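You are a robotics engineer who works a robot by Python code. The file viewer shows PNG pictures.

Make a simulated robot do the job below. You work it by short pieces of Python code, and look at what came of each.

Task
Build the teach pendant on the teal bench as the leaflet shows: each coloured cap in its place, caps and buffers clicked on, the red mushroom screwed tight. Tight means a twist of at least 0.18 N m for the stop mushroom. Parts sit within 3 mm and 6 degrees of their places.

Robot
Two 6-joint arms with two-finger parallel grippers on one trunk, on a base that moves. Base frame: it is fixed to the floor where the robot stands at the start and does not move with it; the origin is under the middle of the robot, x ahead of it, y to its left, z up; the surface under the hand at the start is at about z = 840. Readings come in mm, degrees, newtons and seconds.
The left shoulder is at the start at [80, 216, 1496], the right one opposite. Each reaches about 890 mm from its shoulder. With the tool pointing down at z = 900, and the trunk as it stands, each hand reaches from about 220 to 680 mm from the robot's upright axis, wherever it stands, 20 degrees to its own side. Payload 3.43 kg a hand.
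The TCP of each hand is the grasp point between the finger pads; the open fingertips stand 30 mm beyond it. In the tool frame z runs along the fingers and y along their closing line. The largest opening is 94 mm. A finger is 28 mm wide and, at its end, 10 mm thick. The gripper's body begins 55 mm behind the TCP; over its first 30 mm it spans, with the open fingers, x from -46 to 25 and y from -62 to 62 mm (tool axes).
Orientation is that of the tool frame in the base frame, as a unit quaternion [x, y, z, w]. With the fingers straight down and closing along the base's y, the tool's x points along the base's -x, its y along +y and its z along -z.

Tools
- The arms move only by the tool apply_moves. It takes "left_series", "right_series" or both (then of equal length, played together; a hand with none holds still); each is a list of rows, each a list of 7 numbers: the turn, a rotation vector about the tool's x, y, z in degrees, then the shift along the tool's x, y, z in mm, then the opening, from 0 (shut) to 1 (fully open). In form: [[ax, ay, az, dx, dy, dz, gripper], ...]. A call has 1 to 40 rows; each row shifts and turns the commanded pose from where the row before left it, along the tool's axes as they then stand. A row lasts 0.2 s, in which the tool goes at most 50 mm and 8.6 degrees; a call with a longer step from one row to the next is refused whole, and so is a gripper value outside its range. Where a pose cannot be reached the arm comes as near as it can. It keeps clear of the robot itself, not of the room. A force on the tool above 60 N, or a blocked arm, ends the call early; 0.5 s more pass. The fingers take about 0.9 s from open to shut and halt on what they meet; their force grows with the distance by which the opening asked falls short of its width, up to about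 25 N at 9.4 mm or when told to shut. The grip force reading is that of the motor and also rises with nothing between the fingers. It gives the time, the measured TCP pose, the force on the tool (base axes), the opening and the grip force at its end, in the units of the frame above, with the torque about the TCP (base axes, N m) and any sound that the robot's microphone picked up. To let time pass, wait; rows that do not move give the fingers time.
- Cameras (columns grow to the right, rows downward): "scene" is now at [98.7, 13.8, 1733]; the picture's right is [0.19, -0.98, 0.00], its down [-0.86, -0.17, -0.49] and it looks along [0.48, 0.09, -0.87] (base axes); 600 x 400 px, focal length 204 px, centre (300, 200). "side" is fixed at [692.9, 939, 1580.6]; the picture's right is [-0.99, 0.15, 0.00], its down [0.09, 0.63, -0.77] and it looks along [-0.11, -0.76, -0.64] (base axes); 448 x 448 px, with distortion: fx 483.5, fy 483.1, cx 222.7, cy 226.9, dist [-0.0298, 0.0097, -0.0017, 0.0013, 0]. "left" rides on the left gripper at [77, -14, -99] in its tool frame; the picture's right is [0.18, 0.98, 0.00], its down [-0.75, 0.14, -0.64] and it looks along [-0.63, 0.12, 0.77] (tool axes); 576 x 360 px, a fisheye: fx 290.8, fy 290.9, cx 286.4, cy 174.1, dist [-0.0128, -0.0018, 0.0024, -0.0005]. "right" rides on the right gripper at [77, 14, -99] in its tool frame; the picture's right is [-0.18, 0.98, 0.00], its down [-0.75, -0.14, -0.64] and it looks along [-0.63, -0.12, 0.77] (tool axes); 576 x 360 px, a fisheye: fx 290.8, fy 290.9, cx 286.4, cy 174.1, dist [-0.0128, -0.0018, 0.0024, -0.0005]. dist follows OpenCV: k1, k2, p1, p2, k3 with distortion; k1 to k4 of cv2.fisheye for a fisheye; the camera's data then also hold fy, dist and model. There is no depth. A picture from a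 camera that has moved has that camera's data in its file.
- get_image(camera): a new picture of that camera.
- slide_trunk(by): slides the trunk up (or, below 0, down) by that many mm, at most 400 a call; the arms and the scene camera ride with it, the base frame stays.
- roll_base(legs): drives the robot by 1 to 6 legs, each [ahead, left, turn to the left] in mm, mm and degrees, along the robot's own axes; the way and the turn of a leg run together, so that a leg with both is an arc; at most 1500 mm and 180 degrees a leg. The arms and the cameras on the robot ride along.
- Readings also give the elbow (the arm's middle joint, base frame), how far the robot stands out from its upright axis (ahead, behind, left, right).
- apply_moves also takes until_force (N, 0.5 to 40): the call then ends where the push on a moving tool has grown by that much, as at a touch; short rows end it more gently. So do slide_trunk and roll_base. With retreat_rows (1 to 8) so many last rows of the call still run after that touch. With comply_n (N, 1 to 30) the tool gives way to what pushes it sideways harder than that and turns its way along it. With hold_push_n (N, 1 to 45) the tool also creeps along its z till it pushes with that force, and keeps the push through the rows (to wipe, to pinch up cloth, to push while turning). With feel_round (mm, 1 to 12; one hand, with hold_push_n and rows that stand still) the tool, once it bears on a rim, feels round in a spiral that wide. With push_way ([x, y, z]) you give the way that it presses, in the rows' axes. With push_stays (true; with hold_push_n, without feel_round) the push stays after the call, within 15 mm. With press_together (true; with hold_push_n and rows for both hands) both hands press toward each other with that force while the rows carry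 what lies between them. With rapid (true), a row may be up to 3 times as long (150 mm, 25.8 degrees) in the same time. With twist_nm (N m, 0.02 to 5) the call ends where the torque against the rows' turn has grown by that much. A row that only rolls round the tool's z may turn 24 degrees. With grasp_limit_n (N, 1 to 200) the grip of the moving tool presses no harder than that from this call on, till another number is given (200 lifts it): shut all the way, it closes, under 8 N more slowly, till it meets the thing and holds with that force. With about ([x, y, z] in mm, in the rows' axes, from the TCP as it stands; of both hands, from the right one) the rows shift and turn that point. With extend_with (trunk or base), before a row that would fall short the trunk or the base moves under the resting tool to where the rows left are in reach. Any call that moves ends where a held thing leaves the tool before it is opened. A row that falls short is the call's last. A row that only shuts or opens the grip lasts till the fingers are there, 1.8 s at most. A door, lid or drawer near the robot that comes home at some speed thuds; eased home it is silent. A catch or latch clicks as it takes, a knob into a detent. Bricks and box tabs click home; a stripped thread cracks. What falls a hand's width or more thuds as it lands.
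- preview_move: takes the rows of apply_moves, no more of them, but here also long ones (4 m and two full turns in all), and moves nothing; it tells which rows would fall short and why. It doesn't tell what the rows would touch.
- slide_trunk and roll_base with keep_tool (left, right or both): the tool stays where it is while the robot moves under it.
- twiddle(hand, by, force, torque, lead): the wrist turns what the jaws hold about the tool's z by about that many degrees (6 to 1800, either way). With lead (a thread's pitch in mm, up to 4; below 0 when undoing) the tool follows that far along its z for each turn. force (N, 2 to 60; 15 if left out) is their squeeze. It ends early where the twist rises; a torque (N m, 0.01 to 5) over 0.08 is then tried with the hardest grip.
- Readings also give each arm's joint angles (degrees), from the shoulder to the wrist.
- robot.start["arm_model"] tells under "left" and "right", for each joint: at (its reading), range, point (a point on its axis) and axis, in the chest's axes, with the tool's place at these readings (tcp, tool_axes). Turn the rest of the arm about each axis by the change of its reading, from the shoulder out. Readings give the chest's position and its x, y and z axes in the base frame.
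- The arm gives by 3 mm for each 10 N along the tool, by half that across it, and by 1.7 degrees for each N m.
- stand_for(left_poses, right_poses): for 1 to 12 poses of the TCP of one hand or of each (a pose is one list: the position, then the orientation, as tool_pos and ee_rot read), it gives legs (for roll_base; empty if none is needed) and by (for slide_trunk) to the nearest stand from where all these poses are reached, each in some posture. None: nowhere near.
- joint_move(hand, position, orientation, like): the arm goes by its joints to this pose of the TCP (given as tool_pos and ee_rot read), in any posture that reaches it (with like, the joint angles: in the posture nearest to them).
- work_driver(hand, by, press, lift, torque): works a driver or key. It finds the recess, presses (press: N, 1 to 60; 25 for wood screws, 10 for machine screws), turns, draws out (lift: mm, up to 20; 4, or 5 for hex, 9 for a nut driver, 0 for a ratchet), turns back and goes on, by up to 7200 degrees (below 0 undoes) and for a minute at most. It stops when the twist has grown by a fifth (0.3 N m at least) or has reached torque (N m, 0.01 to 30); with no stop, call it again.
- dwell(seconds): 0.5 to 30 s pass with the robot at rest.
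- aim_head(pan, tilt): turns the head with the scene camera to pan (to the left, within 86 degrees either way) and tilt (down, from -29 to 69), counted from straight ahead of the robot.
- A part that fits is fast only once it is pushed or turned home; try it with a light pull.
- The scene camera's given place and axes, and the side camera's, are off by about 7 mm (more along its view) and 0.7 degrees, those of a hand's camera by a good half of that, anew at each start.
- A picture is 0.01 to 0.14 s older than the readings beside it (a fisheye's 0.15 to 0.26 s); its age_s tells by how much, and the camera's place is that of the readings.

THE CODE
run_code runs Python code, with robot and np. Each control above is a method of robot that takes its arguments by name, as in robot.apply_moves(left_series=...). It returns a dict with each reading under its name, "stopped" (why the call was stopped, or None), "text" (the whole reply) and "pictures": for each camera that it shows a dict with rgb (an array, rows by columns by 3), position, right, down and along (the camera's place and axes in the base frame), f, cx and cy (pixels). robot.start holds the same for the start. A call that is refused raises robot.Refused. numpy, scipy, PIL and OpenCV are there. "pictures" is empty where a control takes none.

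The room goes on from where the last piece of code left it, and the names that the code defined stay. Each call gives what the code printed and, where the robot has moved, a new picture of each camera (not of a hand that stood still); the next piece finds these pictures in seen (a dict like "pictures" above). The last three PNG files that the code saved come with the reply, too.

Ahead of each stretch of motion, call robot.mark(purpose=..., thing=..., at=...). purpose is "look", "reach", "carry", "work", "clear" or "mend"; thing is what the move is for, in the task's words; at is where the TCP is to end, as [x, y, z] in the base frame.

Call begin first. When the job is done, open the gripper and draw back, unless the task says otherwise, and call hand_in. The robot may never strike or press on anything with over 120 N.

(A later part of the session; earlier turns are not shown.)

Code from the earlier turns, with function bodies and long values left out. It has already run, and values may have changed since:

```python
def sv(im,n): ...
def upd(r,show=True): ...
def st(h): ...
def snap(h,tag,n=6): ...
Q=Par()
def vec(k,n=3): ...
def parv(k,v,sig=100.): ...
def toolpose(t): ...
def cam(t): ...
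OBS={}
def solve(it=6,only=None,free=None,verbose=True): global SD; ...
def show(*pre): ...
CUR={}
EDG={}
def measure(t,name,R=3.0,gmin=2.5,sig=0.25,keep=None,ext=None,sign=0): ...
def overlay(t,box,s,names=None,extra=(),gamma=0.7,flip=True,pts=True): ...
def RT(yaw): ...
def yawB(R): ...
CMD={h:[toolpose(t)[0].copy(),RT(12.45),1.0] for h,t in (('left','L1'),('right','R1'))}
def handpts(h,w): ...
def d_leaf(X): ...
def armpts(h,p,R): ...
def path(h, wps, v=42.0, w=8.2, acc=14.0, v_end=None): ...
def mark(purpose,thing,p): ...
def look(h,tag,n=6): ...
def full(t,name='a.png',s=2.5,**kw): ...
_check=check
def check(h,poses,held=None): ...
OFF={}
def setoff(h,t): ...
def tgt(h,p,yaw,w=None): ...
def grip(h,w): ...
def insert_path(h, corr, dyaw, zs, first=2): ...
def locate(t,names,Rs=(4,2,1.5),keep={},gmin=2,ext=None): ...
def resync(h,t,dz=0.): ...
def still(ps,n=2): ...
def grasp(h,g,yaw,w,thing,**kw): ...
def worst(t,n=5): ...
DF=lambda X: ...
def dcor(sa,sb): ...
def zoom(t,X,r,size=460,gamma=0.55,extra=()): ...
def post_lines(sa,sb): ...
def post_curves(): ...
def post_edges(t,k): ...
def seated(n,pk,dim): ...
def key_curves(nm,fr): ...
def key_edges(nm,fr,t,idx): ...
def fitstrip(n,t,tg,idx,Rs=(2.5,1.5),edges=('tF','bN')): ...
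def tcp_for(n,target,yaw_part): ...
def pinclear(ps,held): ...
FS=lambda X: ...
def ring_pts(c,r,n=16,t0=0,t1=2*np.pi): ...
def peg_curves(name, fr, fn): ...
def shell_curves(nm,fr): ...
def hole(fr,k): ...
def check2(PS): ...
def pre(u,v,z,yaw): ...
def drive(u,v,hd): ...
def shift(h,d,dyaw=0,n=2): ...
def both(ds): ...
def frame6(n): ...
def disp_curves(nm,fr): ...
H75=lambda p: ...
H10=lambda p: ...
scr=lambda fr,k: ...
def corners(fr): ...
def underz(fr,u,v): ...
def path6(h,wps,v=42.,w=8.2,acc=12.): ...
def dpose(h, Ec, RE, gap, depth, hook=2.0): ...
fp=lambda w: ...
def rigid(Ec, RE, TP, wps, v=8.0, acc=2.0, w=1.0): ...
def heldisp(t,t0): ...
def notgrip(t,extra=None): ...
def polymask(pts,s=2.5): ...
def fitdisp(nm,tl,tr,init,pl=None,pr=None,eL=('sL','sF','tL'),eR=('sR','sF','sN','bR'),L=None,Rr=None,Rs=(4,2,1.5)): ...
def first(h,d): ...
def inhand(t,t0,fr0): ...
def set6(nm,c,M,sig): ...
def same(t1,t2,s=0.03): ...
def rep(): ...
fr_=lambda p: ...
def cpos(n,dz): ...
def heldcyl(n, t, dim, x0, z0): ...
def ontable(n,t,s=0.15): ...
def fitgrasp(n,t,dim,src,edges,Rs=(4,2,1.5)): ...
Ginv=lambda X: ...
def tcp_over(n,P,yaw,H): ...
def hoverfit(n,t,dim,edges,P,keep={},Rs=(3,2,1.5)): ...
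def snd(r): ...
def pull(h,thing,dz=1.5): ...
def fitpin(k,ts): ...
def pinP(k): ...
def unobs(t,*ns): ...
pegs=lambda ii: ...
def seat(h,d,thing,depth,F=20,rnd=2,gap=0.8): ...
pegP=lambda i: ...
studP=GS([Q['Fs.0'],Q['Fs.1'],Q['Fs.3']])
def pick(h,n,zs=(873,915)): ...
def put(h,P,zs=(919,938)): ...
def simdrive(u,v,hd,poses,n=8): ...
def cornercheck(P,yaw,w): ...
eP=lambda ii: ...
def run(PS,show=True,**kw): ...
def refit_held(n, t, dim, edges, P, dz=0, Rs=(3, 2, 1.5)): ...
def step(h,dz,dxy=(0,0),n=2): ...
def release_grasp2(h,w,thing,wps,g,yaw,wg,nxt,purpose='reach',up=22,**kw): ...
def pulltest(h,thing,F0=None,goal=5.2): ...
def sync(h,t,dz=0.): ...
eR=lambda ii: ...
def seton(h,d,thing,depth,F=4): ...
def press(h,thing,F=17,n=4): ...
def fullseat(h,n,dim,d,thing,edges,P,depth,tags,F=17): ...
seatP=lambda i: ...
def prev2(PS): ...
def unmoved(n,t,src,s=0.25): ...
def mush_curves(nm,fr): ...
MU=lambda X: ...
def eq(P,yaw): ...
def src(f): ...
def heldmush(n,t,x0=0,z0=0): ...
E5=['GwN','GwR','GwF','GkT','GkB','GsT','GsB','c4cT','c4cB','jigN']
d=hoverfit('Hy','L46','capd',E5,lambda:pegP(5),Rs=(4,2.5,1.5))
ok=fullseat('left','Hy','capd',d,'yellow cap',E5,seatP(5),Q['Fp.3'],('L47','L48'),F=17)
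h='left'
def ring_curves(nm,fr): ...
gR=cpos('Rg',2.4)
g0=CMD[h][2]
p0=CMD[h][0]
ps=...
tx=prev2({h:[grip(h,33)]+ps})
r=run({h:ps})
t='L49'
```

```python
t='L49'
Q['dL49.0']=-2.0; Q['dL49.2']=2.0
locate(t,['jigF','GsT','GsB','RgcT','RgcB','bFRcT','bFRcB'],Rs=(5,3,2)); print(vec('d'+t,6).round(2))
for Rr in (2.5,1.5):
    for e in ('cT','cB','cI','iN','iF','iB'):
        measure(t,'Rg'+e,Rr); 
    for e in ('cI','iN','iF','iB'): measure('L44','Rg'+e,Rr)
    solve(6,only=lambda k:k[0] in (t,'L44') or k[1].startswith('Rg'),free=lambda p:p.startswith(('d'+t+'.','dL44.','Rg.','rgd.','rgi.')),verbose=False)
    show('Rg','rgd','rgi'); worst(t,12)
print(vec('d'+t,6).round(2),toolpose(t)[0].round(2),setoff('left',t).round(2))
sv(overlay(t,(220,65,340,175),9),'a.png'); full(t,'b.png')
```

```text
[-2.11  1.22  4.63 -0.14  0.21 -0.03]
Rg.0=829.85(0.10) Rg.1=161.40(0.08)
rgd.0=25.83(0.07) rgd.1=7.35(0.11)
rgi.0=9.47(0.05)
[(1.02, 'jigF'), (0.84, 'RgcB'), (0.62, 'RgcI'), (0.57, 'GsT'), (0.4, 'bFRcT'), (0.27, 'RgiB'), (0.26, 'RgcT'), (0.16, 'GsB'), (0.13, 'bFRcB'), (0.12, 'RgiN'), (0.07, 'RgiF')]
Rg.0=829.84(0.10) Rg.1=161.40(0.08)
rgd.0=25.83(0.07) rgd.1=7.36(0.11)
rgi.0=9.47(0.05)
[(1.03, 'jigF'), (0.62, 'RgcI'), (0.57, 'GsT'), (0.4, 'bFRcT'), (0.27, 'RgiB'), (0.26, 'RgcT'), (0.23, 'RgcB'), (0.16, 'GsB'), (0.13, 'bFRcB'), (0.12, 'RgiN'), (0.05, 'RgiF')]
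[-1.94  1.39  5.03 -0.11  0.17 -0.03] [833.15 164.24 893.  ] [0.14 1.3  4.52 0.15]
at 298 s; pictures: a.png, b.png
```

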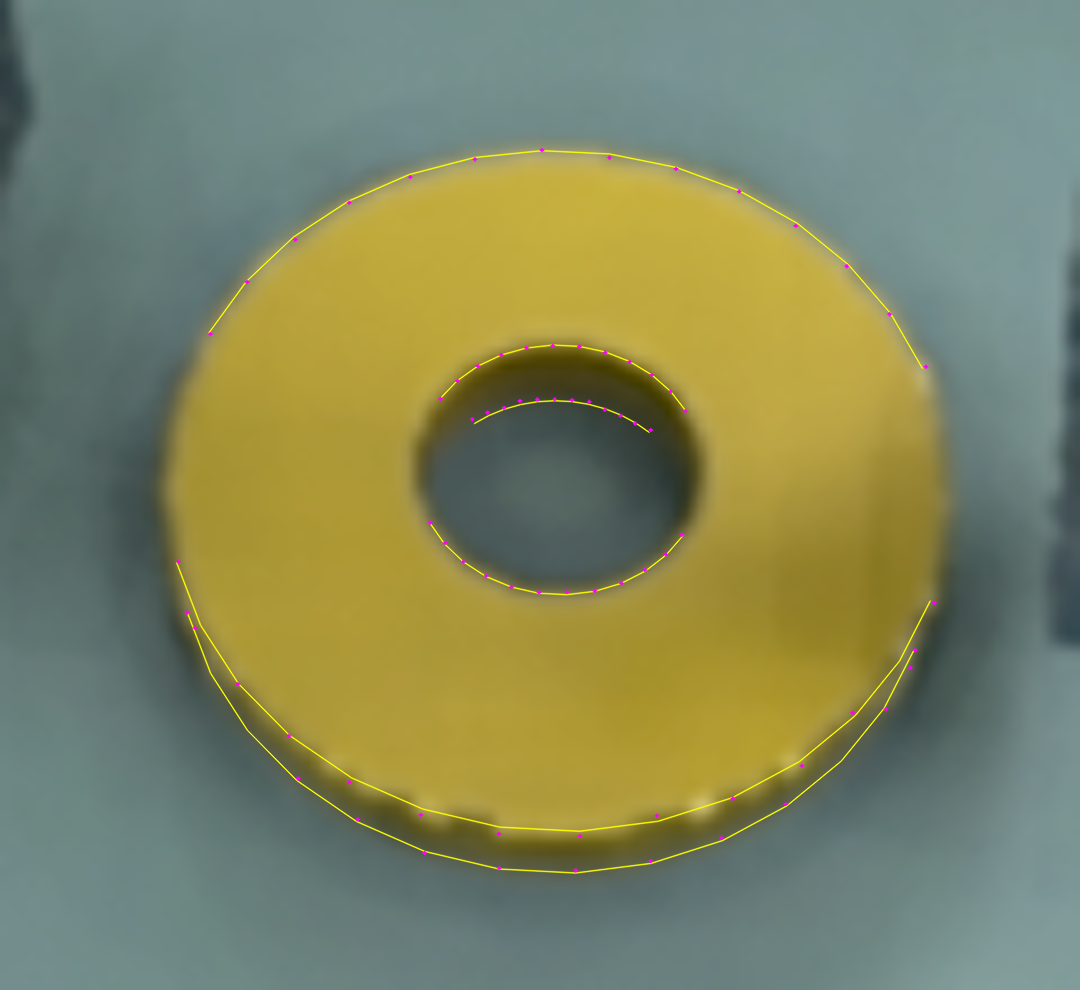

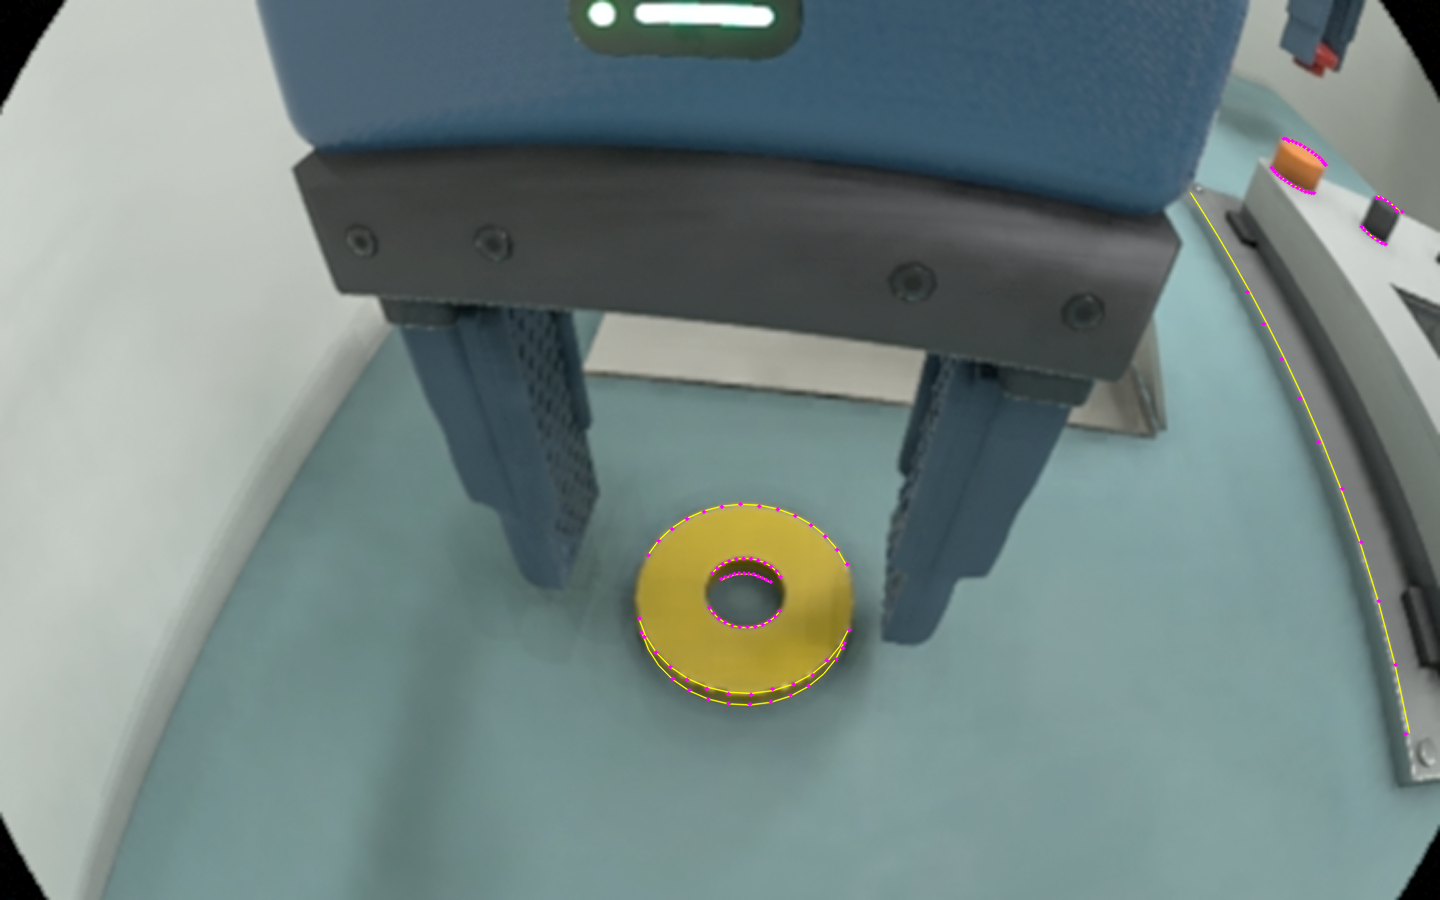

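```python
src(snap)
r=upd(robot.dwell(seconds=0.5)); st('left')
look('left','L50'); t='L50'
locate(t,['jigF','GsT','GsB','RgcT','RgcB','RgiN','RgiF','bFRcT','bFRcB'],Rs=(5,3,2,1.5)); worst(t,9); print(vec('d'+t,6).round(2),toolpose(t)[0].round(2),setoff('left',t).round(2)); full(t)
```

```text
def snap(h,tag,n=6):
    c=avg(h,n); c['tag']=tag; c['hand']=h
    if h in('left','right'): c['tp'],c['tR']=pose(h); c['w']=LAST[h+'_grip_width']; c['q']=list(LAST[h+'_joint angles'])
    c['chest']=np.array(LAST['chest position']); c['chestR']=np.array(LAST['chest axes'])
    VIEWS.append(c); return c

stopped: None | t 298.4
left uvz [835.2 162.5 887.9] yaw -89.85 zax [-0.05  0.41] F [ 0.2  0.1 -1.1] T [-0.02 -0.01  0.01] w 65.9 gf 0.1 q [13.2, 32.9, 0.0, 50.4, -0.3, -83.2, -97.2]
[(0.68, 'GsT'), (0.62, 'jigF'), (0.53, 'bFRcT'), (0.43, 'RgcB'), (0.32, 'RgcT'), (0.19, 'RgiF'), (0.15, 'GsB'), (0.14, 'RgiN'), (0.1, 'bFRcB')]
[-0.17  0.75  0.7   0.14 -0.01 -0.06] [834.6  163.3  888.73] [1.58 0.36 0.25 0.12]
at 298 s; pictures: scene, side, a.png
```

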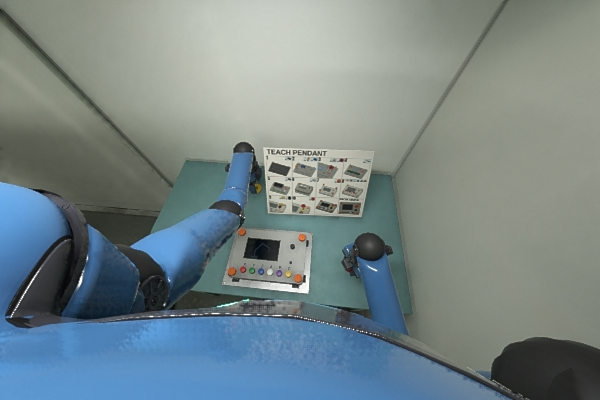

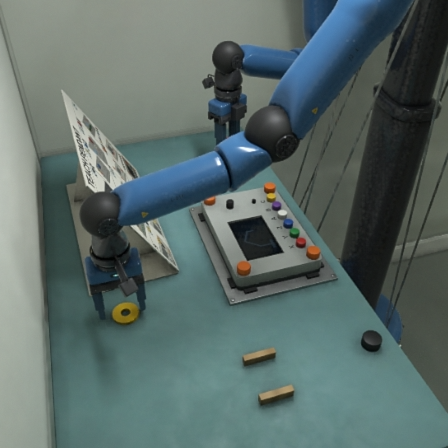

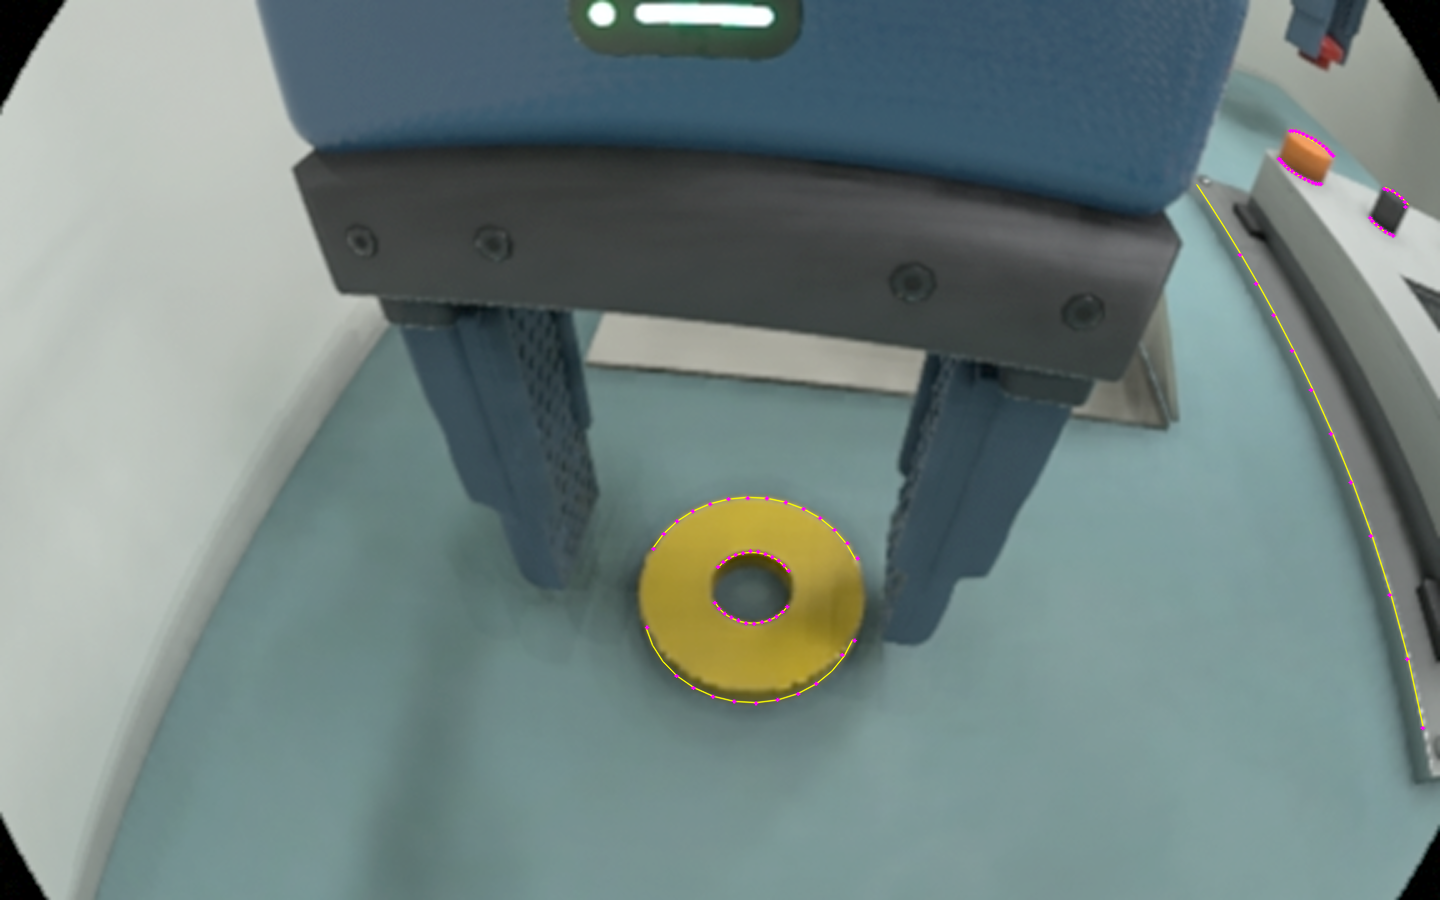

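```python
h='left'
for k in [k for k in OBS if k[0]=='L49']: OBS.pop(k); EDG.pop(k,None)
for e in ('cI','iB'): measure('L50','Rg'+e,2)
solve(6,only=lambda k:k[0] in ('L50','L44') or k[1].startswith('Rg'),free=lambda p:p.startswith(('dL50.','dL44.','Rg.','rgd.','rgi.')),verbose=False); show('Rg','rgd','rgi'); print(setoff(h,'L50').round(2))
gR=cpos('Rg',1.9)+[-0.8,0,0]
r=grasp(h,gR,-90,66,'yellow ring')
look('left','L51'); t='L51'
for i in range(6): Q[f'd{t}.{i}']=Q[f'dL50.{i}']
locate(t,['jigF','GsT','GsB','bFRcT','bFRcB'],Rs=(3,2,1.5))
p_,R_=toolpose(t); q=R_.T@(cpos('Rg',-30)-p_); print(q)
def heldring(n,t,x0=0,z0=0):
    fr=heldcyl(n,t,'rgd',x0,z0); ring_curves(n+t,fr); return fr
fr=heldring('Hr',t,q[0],q[2]); ontable('Hr',t)
for Rr in (3,2,1.5):
    for e in ('cT','cI','iN','iF','iB'): measure(t,'Hr'+t+e,Rr)
    solve(5,only=lambda k:k[0]==t,free=lambda p:p.startswith(('Hr.','d'+t+'.')),verbose=False)
show('Hr'); worst(t,9); print('tool',toolpose(t)[0].round(2),vec('d'+t,6).round(2),'off',setoff(h,t).round(2)); print(fr([0,0,0]),cpos('Rg',-30))
sv(overlay(t,(210,70,360,200),8),'a.png')
```

```text
Rg.0=829.76(0.10) Rg.1=161.43(0.08)
rgd.0=25.84(0.07) rgd.1=7.42(0.11)
rgi.0=9.52(0.05)
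[1.52 0.32 0.17 0.12]
3 {'leaf': 30, 'wallR': 591, 'wallF': 94, 'other': 291, 'tipz': 841, 'arm': 28}
stopped: None | t 300.6
left uvz [826.9 160.8 869.8] yaw -90.26 zax [0.03 0.32] F [-0.6 -0.8  0. ] T [ 0.03  0.   -0.02] w 51.1 gf 25.1 q [13.1, 32.3, 0.0, 48.2, -0.4, -80.5, -97.6]
{'left_mean force': [-0.08, -0.23, 0.27], 'right_mean force': [0.14, 0.61, 0.25]}
[ 0.55242534  3.89932552 30.78217981]
Hr.0=0.09(0.19) Hr.1=0.02(0.08) Hr.2=30.84(0.28) Hr.3=-0.00(0.00) Hr.4=0.06(0.22) Hr.5=-0.31(0.22)
[(0.5, 'HrL51cI'), (0.5, 'GsT'), (0.45, 'bFRcT'), (0.38, 'HrL51iB'), (0.27, 'HrL51cT'), (0.24, 'bFRcB'), (0.21, 'jigF'), (0.16, 'HrL51iF'), (0.12, 'GsB')]
tool [825.91 160.74 870.5 ] [-1.25 -0.09  0.37  0.07  0.02  0.01] off [-1.53 -0.37 -0.91 -0.15]
[825.91780052 161.03215714 839.67019185] [829.7613777  161.42790643 839.67847073]
at 301 s; pictures: scene, left, side, a.png
```

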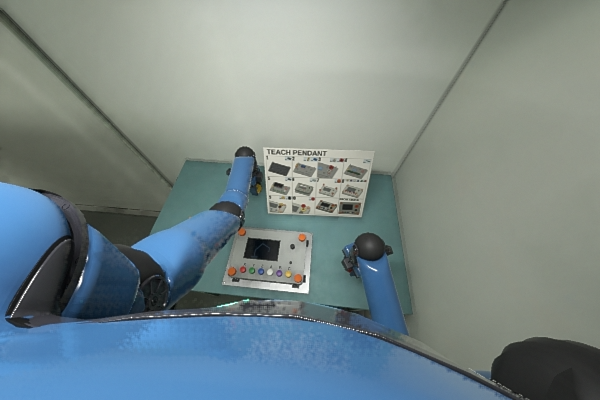

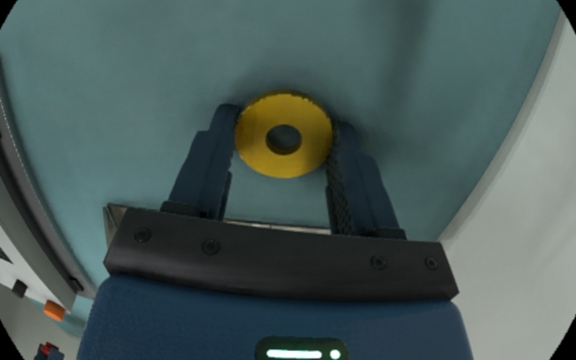

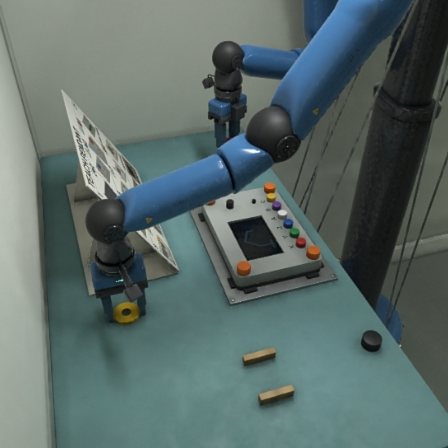

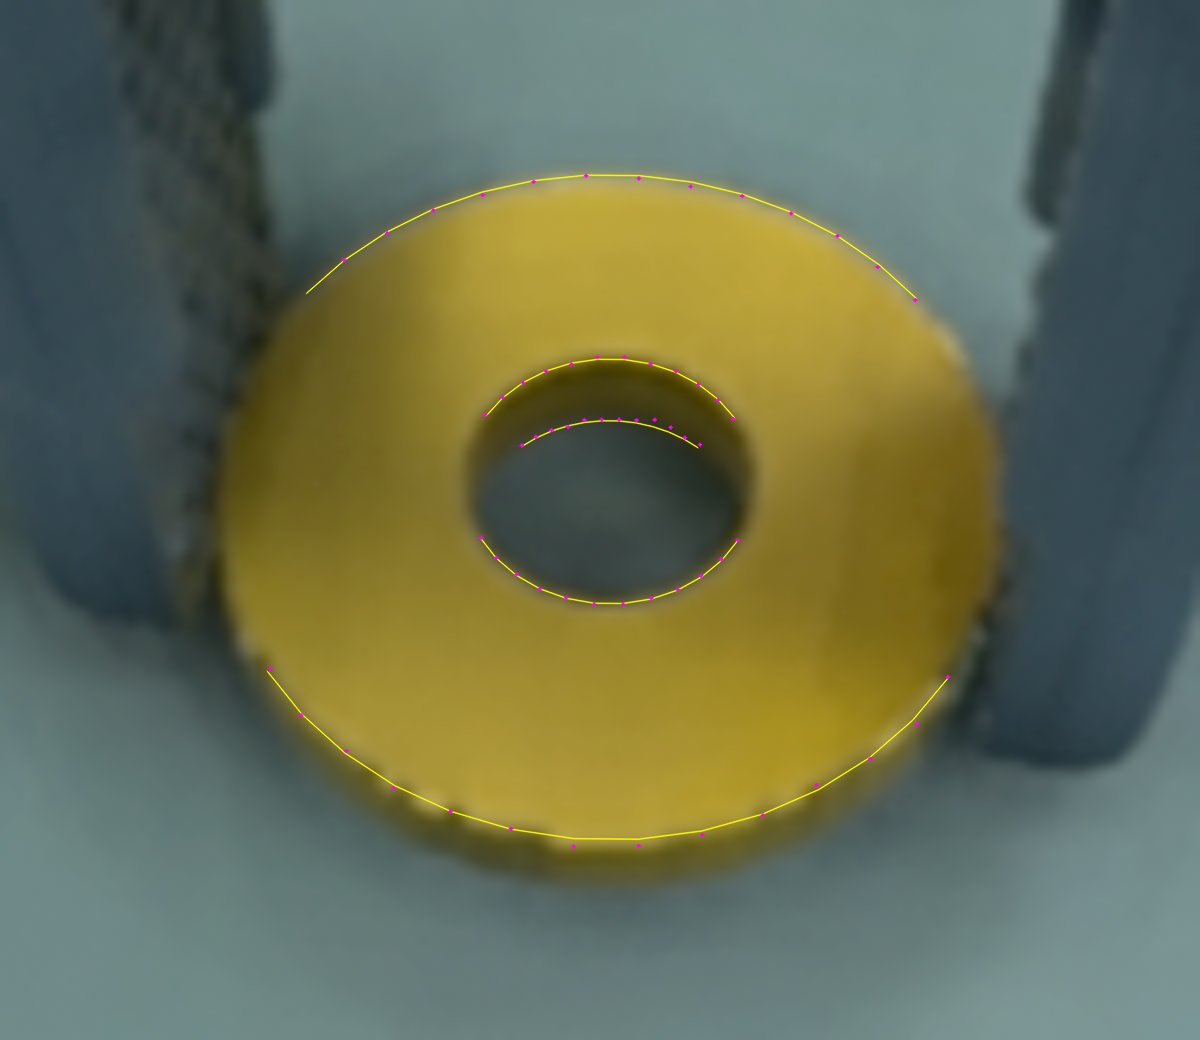

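```python
h='left'; OFF[h]=np.array([0.,0.5,-0.3,0])
T=tcp_over('Hr',studP,-45,4.5); print(T)
ps=path(h,[tgt(h,[824,164,897],-90),tgt(h,[770,166,940],-88),tgt(h,[660,110,952],-72),tgt(h,[570,-18,954],-50),tgt(h,T+[0,0,8],-45),tgt(h,T,-45)],v=44,acc=11)
ck=check(h,ps); print(len(ps),ck,[np.r_[p,yawB(R)].round(0).tolist() for p,R,g in ps]); tx=prev2({h:ps}); print(tx[:300])
assert ck['leaf']>20 and 'short' not in tx
mark('carry','yellow ring',T); r=run({h:still(ps,2)})
look('left','L52'); t='L52'
sv(overlay(t,(0,0,576,360),2.5,names=['jigF','jigR','GoF','GoR','GwN','GwR','GwF','GkT','GkB','GsT','GsB','c5cT','c5cB','bFRcT','bFRcB']),'a.png')
```

```text
[544.54226379 -51.11688491 938.11230158]
13 {'leaf': 30, 'wallR': 384, 'wallF': 96, 'other': 73, 'tipz': 852, 'arm': 25} [[827.0, 162.0, 882.0, -90.0], [822.0, 164.0, 903.0, -90.0], [799.0, 165.0, 926.0, -89.0], [760.0, 165.0, 942.0, -87.0], [720.0, 150.0, 948.0, -82.0], [683.0, 127.0, 951.0, -76.0], [650.0, 100.0, 953.0, -70.0], [623.0, 66.0, 953.0, -64.0], [600.0, 29.0, 954.0, -57.0], [578.0, -8.0, 954.0, -52.0], [558.0, -34.0, 953.0, -48.0], [546.0, -50.0, 949.0, -45.0], [545.0, -52.0, 938.0, -45.0]]
every row is in reach
stopped: None | t 303.7
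left uvz [544.8 -52.  938.3] yaw -45.25 zax [0.   0.26] F [ 0.   0.6 -0.4] T [-0.   -0.01  0.03] w 51.1 gf 24.5 q [-24.7, -10.7, 0.0, 117.2, -0.3, -106.5, -14.8]
{'left_mean force': [-0.06, 0.19, -0.17], 'right_mean force': [-0.39, -0.18, 0.1]}
at 304 s; pictures: scene, left, side, a.png
```

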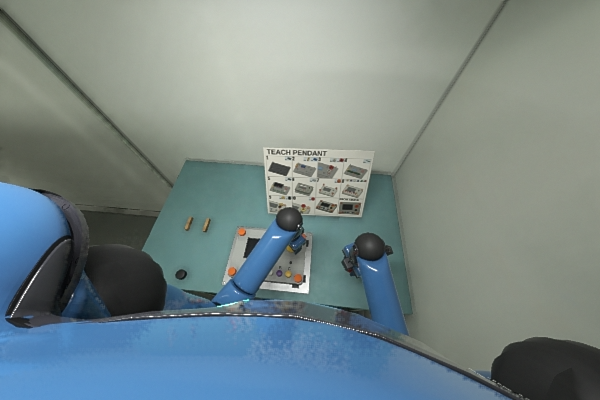

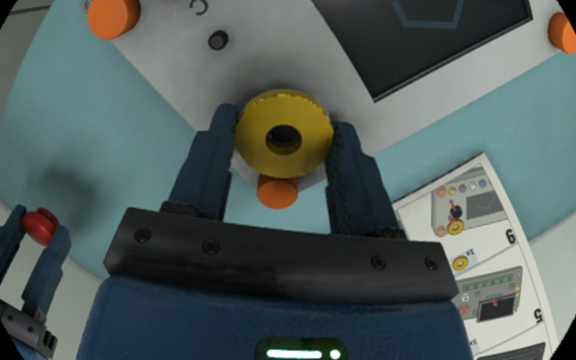

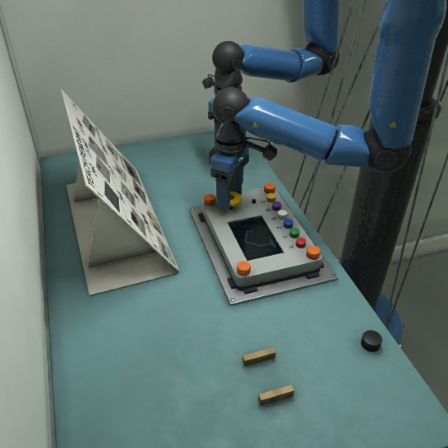

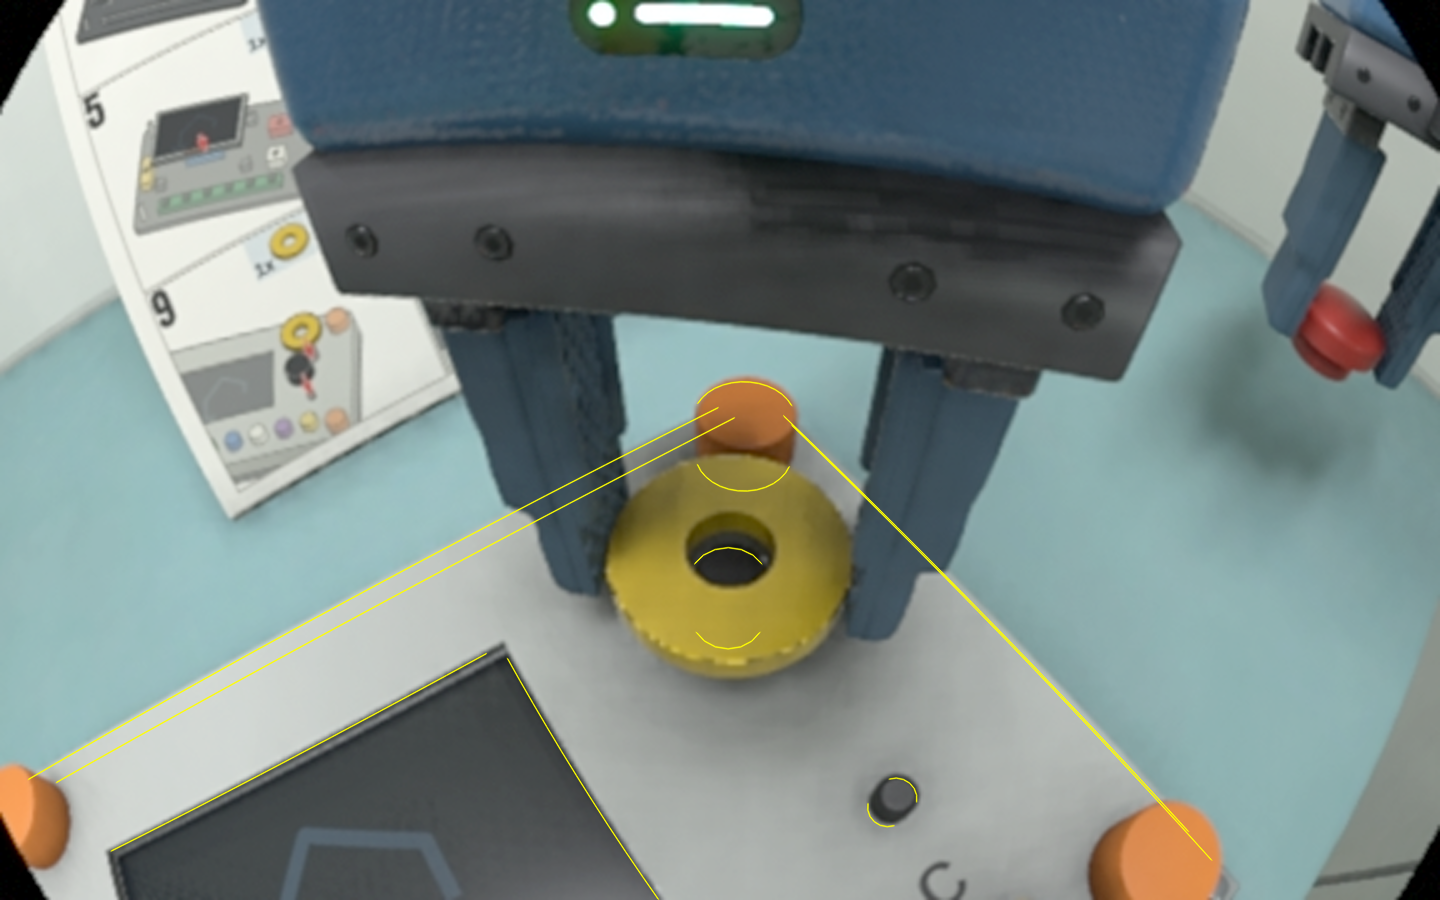

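```python
t='L52'; ER=['GwR','GwF','GwL','GoF','GoR','GkT','GkB']
locate(t,ER,Rs=(3,2,1.5)); worst(t,9)
def ringfit(n,t,old=None):
    if old is not None and n+'.0' not in Q: parv(n,list(vec(old,6)),[1.0,0.25,1.5,1e-3,4,4])
    fr=heldring(n,t)
    for Rr in (4,3,2,1.5):
        for e in ('cT','cI','cB','iN','iF'): measure(t,n+t+e,Rr)
        solve(5,only=lambda k:k[0]==t and k[1].startswith(n),free=lambda p:p.startswith(n+'.'),verbose=False)
    o=fr([0,0,0]); up=fr([0,0,1])-o; show(n); worst(t,9); print('bottom-stud',(o-studP).round(2),'tilt',np.degrees(up[:2]).round(2),'view',vec('d'+t,6).round(2),'off',setoff('left',t).round(2)); return o-studP
d=ringfit('Hr2',t,'Hr')
sv(overlay(t,(210,70,360,200),8,extra=[CUR['GsT'](cam(t)['position'])]),'a.png'); full(t,'b.png')
```

```text
[(1.12, 'GwL'), (0.45, 'GkB'), (0.42, 'GoR'), (0.3, 'GoF'), (0.09, 'GwR'), (0.09, 'GkT'), (0.04, 'GwF')]
Hr2.0=0.13(0.30) Hr2.1=0.05(0.10) Hr2.2=30.73(0.44) Hr2.3=-0.00(0.00) Hr2.4=0.09(0.55) Hr2.5=0.01(0.50)
[(1.12, 'GwL'), (0.83, 'Hr2L52cI'), (0.45, 'GkB'), (0.42, 'GoR'), (0.41, 'Hr2L52cT'), (0.38, 'Hr2L52cB'), (0.3, 'GoF'), (0.21, 'Hr2L52iN'), (0.13, 'Hr2L52iF')]
bottom-stud [-0.26  0.22  4.37] tilt [-0.05 -0.41] view [-0.38  0.78 -0.44  0.13 -0.01  0.1 ] off [-0.25  0.5  -0.54 -0.11]
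at 304 s; pictures: a.png, b.png
```

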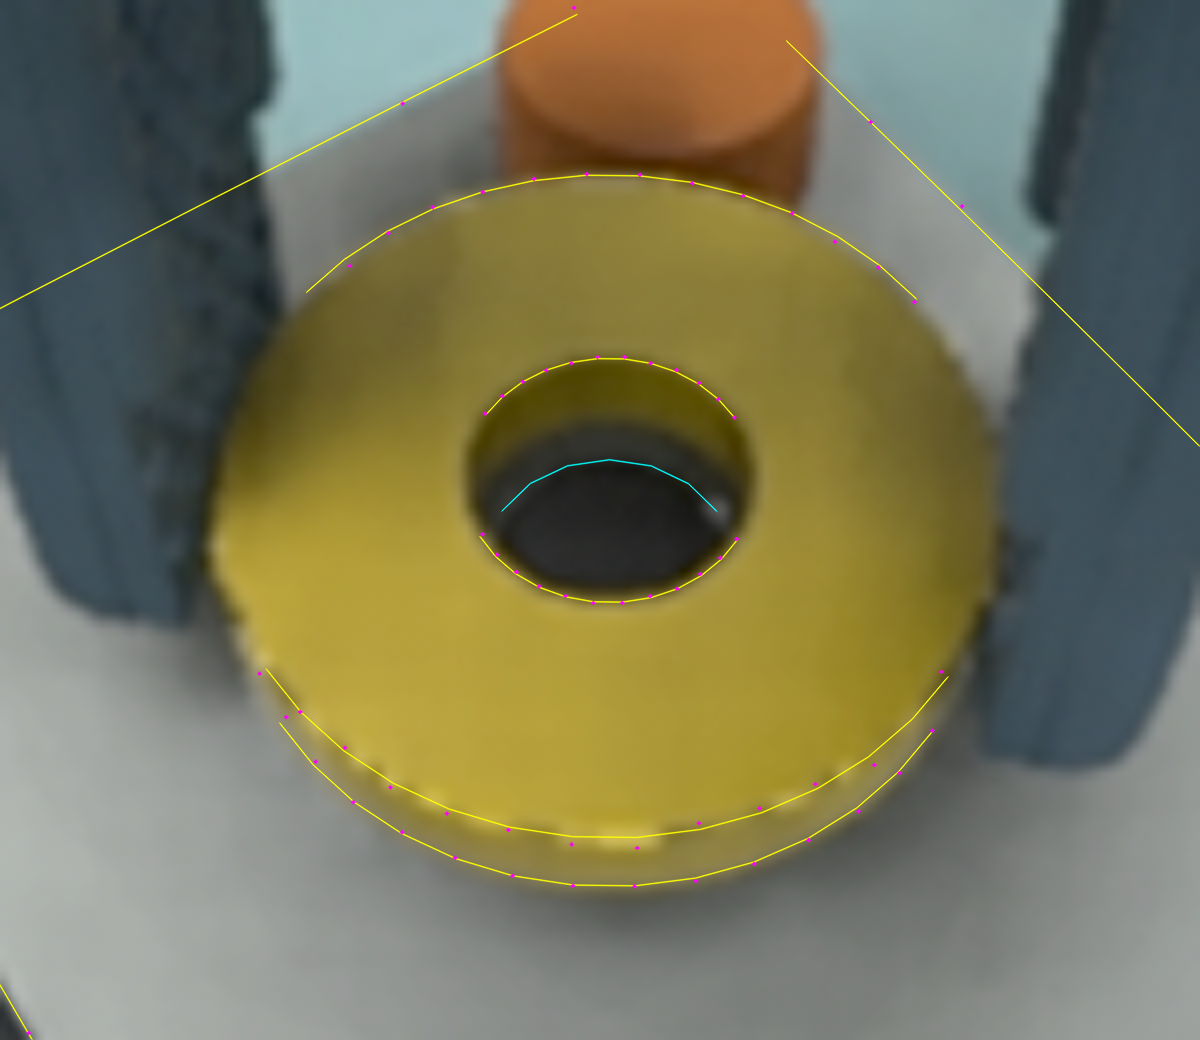

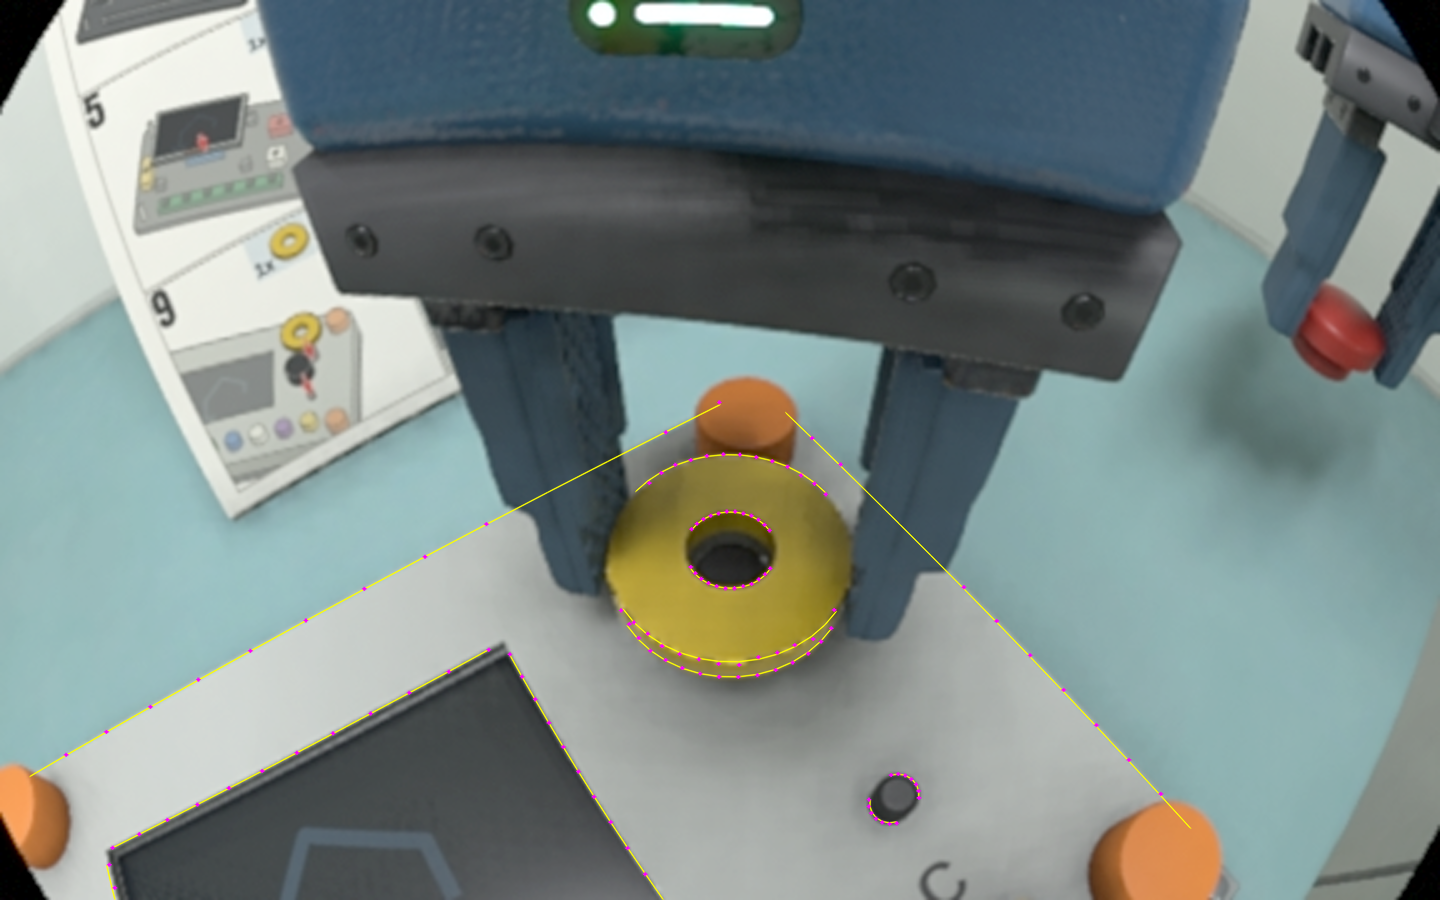

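```python
h='left'; depth=studP[2]-885.65; H=d[2]
zs=[H*0.45,H*0.85,H+1.2,H+3,H+6,H+10,H+13.5,H+15.5,H+17,H+18.5,H+20]
ps=insert_path(h,[-d[0],-d[1]],0,zs,first=2); end=CMD[h][0]+OFF[h][:3]-[d[0],d[1],d[2]+depth]
mark('carry','yellow ring',end); r=run({h:ps},until_force=4)
r=upd(robot.dwell(seconds=0.5)); st(h)
look('left','L53'); t='L53'
for i in range(6): Q[f'd{t}.{i}']=Q[f'dL52.{i}']
locate(t,['GwR','GwF','GoF','GoR','GkT','GkB'],Rs=(3,2,1.5)); d2=ringfit('Hr3',t,'Hr2'); print('above shell',d2[2]+depth)
sv(overlay(t,(210,70,360,200),8,extra=[CUR['GsT'](cam(t)['position'])]),'a.png')
```

```text
stopped: stopped in row 11 (left hand): the force on the tool changed by as much as was asked; the commanded pose now lies on the row's line, as far along as the tool got | t 306.4
left uvz [545.8 -52.4 916.7] yaw -45.25 zax [0.   0.26] F [-0.1  0.2  0.4] T [0.03 0.05 0.  ] w 51.1 gf 24.7 q [-24.8, -11.0, 0.0, 113.6, -0.3, -102.8, -14.7]
stopped: None | t 306.9
left uvz [545.8 -52.4 916.7] yaw -45.25 zax [0.   0.26] F [0.5 0.  1. ] T [-0.    0.03  0.  ] w 51.1 gf 25.6 q [-24.8, -11.0, 0.0, 113.6, -0.3, -102.8, -14.7]
Hr3.0=0.13(0.30) Hr3.1=0.04(0.11) Hr3.2=30.83(0.45) Hr3.3=-0.00(0.00) Hr3.4=0.68(0.52) Hr3.5=0.03(0.51)
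[(1.0, 'Hr3L53iF'), (0.69, 'Hr3L53cI'), (0.43, 'GkB'), (0.35, 'GoR'), (0.29, 'Hr3L53cT'), (0.29, 'GkT'), (0.23, 'Hr3L53iN'), (0.22, 'GwR'), (0.14, 'Hr3L53cB')]
bottom-stud [  1.03  -0.88 -17.13] tilt [-0.47 -0.82] view [-0.18  0.06 -0.33  0.06  0.    0.09] off [-0.25  0.21 -0.22 -0.14]
above shell -0.0025418183572583075
at 307 s; pictures: scene, left, side, a.png
```

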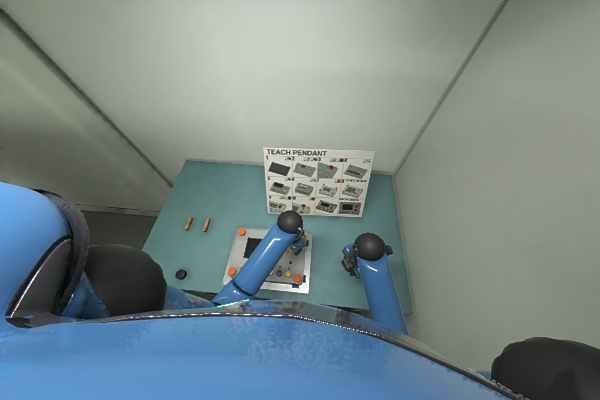

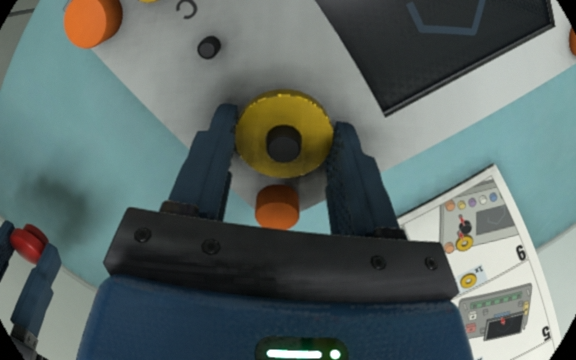

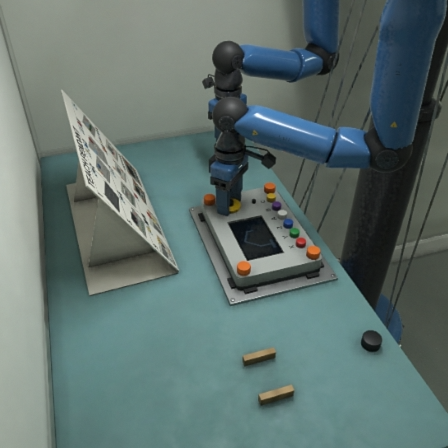

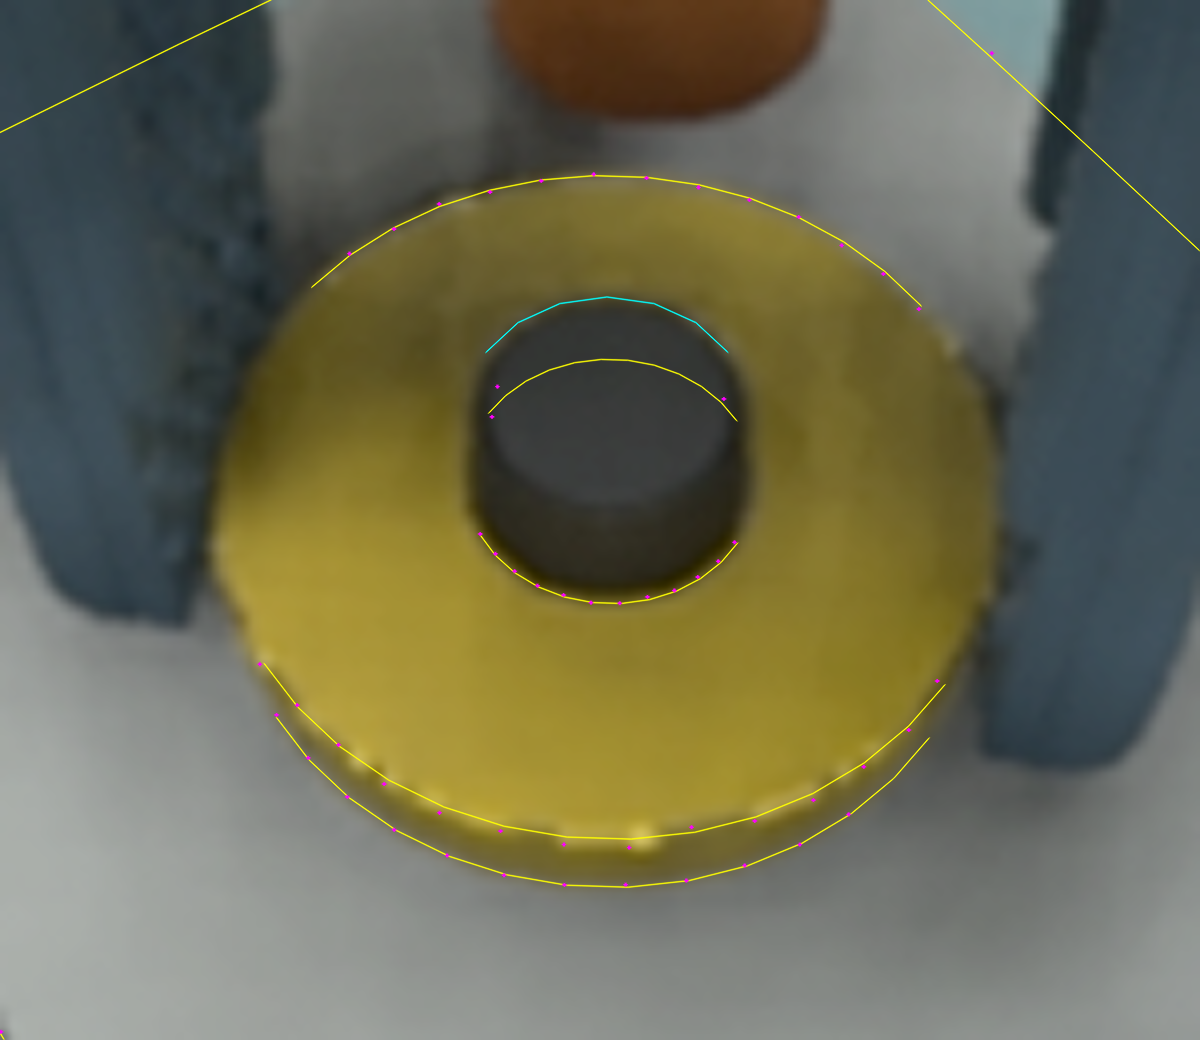

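```python
h='left'; resync(h,'L53',0.); gK=cpos('Kn',4.5)
g0=CMD[h][2]; CMD[h][2]=62/94; p0=CMD[h][0]
ps=path(h,[(p0[0],p0[1],p0[2]+16,-45,62),(p0[0]+8,p0[1]+22,948,-43,60),(575,110,950,-32,52),(548,255,942,-20,52),(462,348,922,-12,52),(*(gK+[3,-1,30]),-10,52),(*(gK+[0,0,19]),-10,52)],v=44,acc=11); CMD[h][2]=g0
ck=check(h,ps); print(len(ps),ck,[np.r_[p,yawB(R)].round(0).tolist() for p,R,g in ps]); tx=prev2({h:[grip(h,62)]+ps+[(gK,RT(-10),0.5)]}); print(tx[:600])
```

```text
16 {'leaf': 126, 'wallR': 383, 'wallF': 338, 'other': 72, 'tipz': 863, 'arm': 17} [[546.0, -52.0, 927.0, -45.0], [549.0, -43.0, 943.0, -44.0], [557.0, -14.0, 949.0, -42.0], [566.0, 26.0, 949.0, -38.0], [572.0, 67.0, 950.0, -35.0], [575.0, 108.0, 950.0, -32.0], [573.0, 149.0, 949.0, -29.0], [566.0, 190.0, 947.0, -25.0], [556.0, 230.0, 944.0, -22.0], [542.0, 268.0, 941.0, -19.0], [518.0, 302.0, 935.0, -16.0], [489.0, 330.0, 929.0, -14.0], [455.0, 352.0, 920.0, -12.0], [427.0, 362.0, 913.0, -10.0], [410.0, 367.0, 903.0, -10.0], [408.0, 368.0, 893.0, -10.0]]
every row is in reach
at 307 s; pictures: scene, side
```

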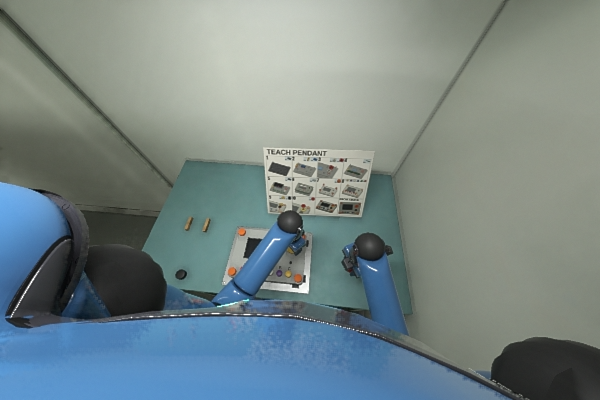

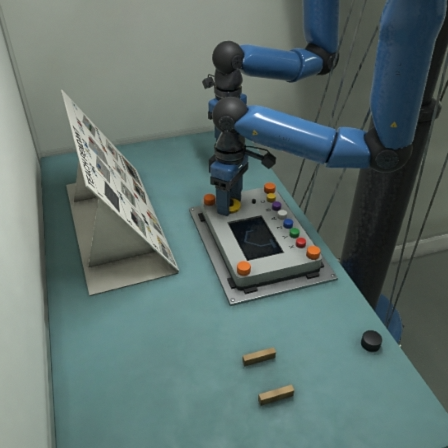

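```python
mark('clear','yellow ring',CMD[h][0]); r=run({h:[grip(h,62)]},show=False); print(r.get('heard'))
mark('reach','black knob',gK); r=run({h:still(ps,2)})
look('left','L54'); t='L54'
sv(overlay(t,(0,0,576,360),2.5,names=['jigL','jigN','KncT','KncB','bFLcT','bFLcB','bNLcT','bNLcB']),'a.png')
```

```text
None
stopped: None | t 311.4
left uvz [407.  368.3 894.9] yaw -9.96 zax [ 0.11 -0.02] F [-0.8 -0.4 -0.1] T [ 0.04 -0.02 -0.02] w 51.7 gf 0.0 q [74.7, -9.5, 0.0, 108.5, 0.0, -98.9, -78.9]
{'left_mean force': [-0.58, 0.13, 0.16], 'right_mean force': [-0.73, -0.43, -0.07]}
at 311 s; pictures: scene, left, side, a.png
```

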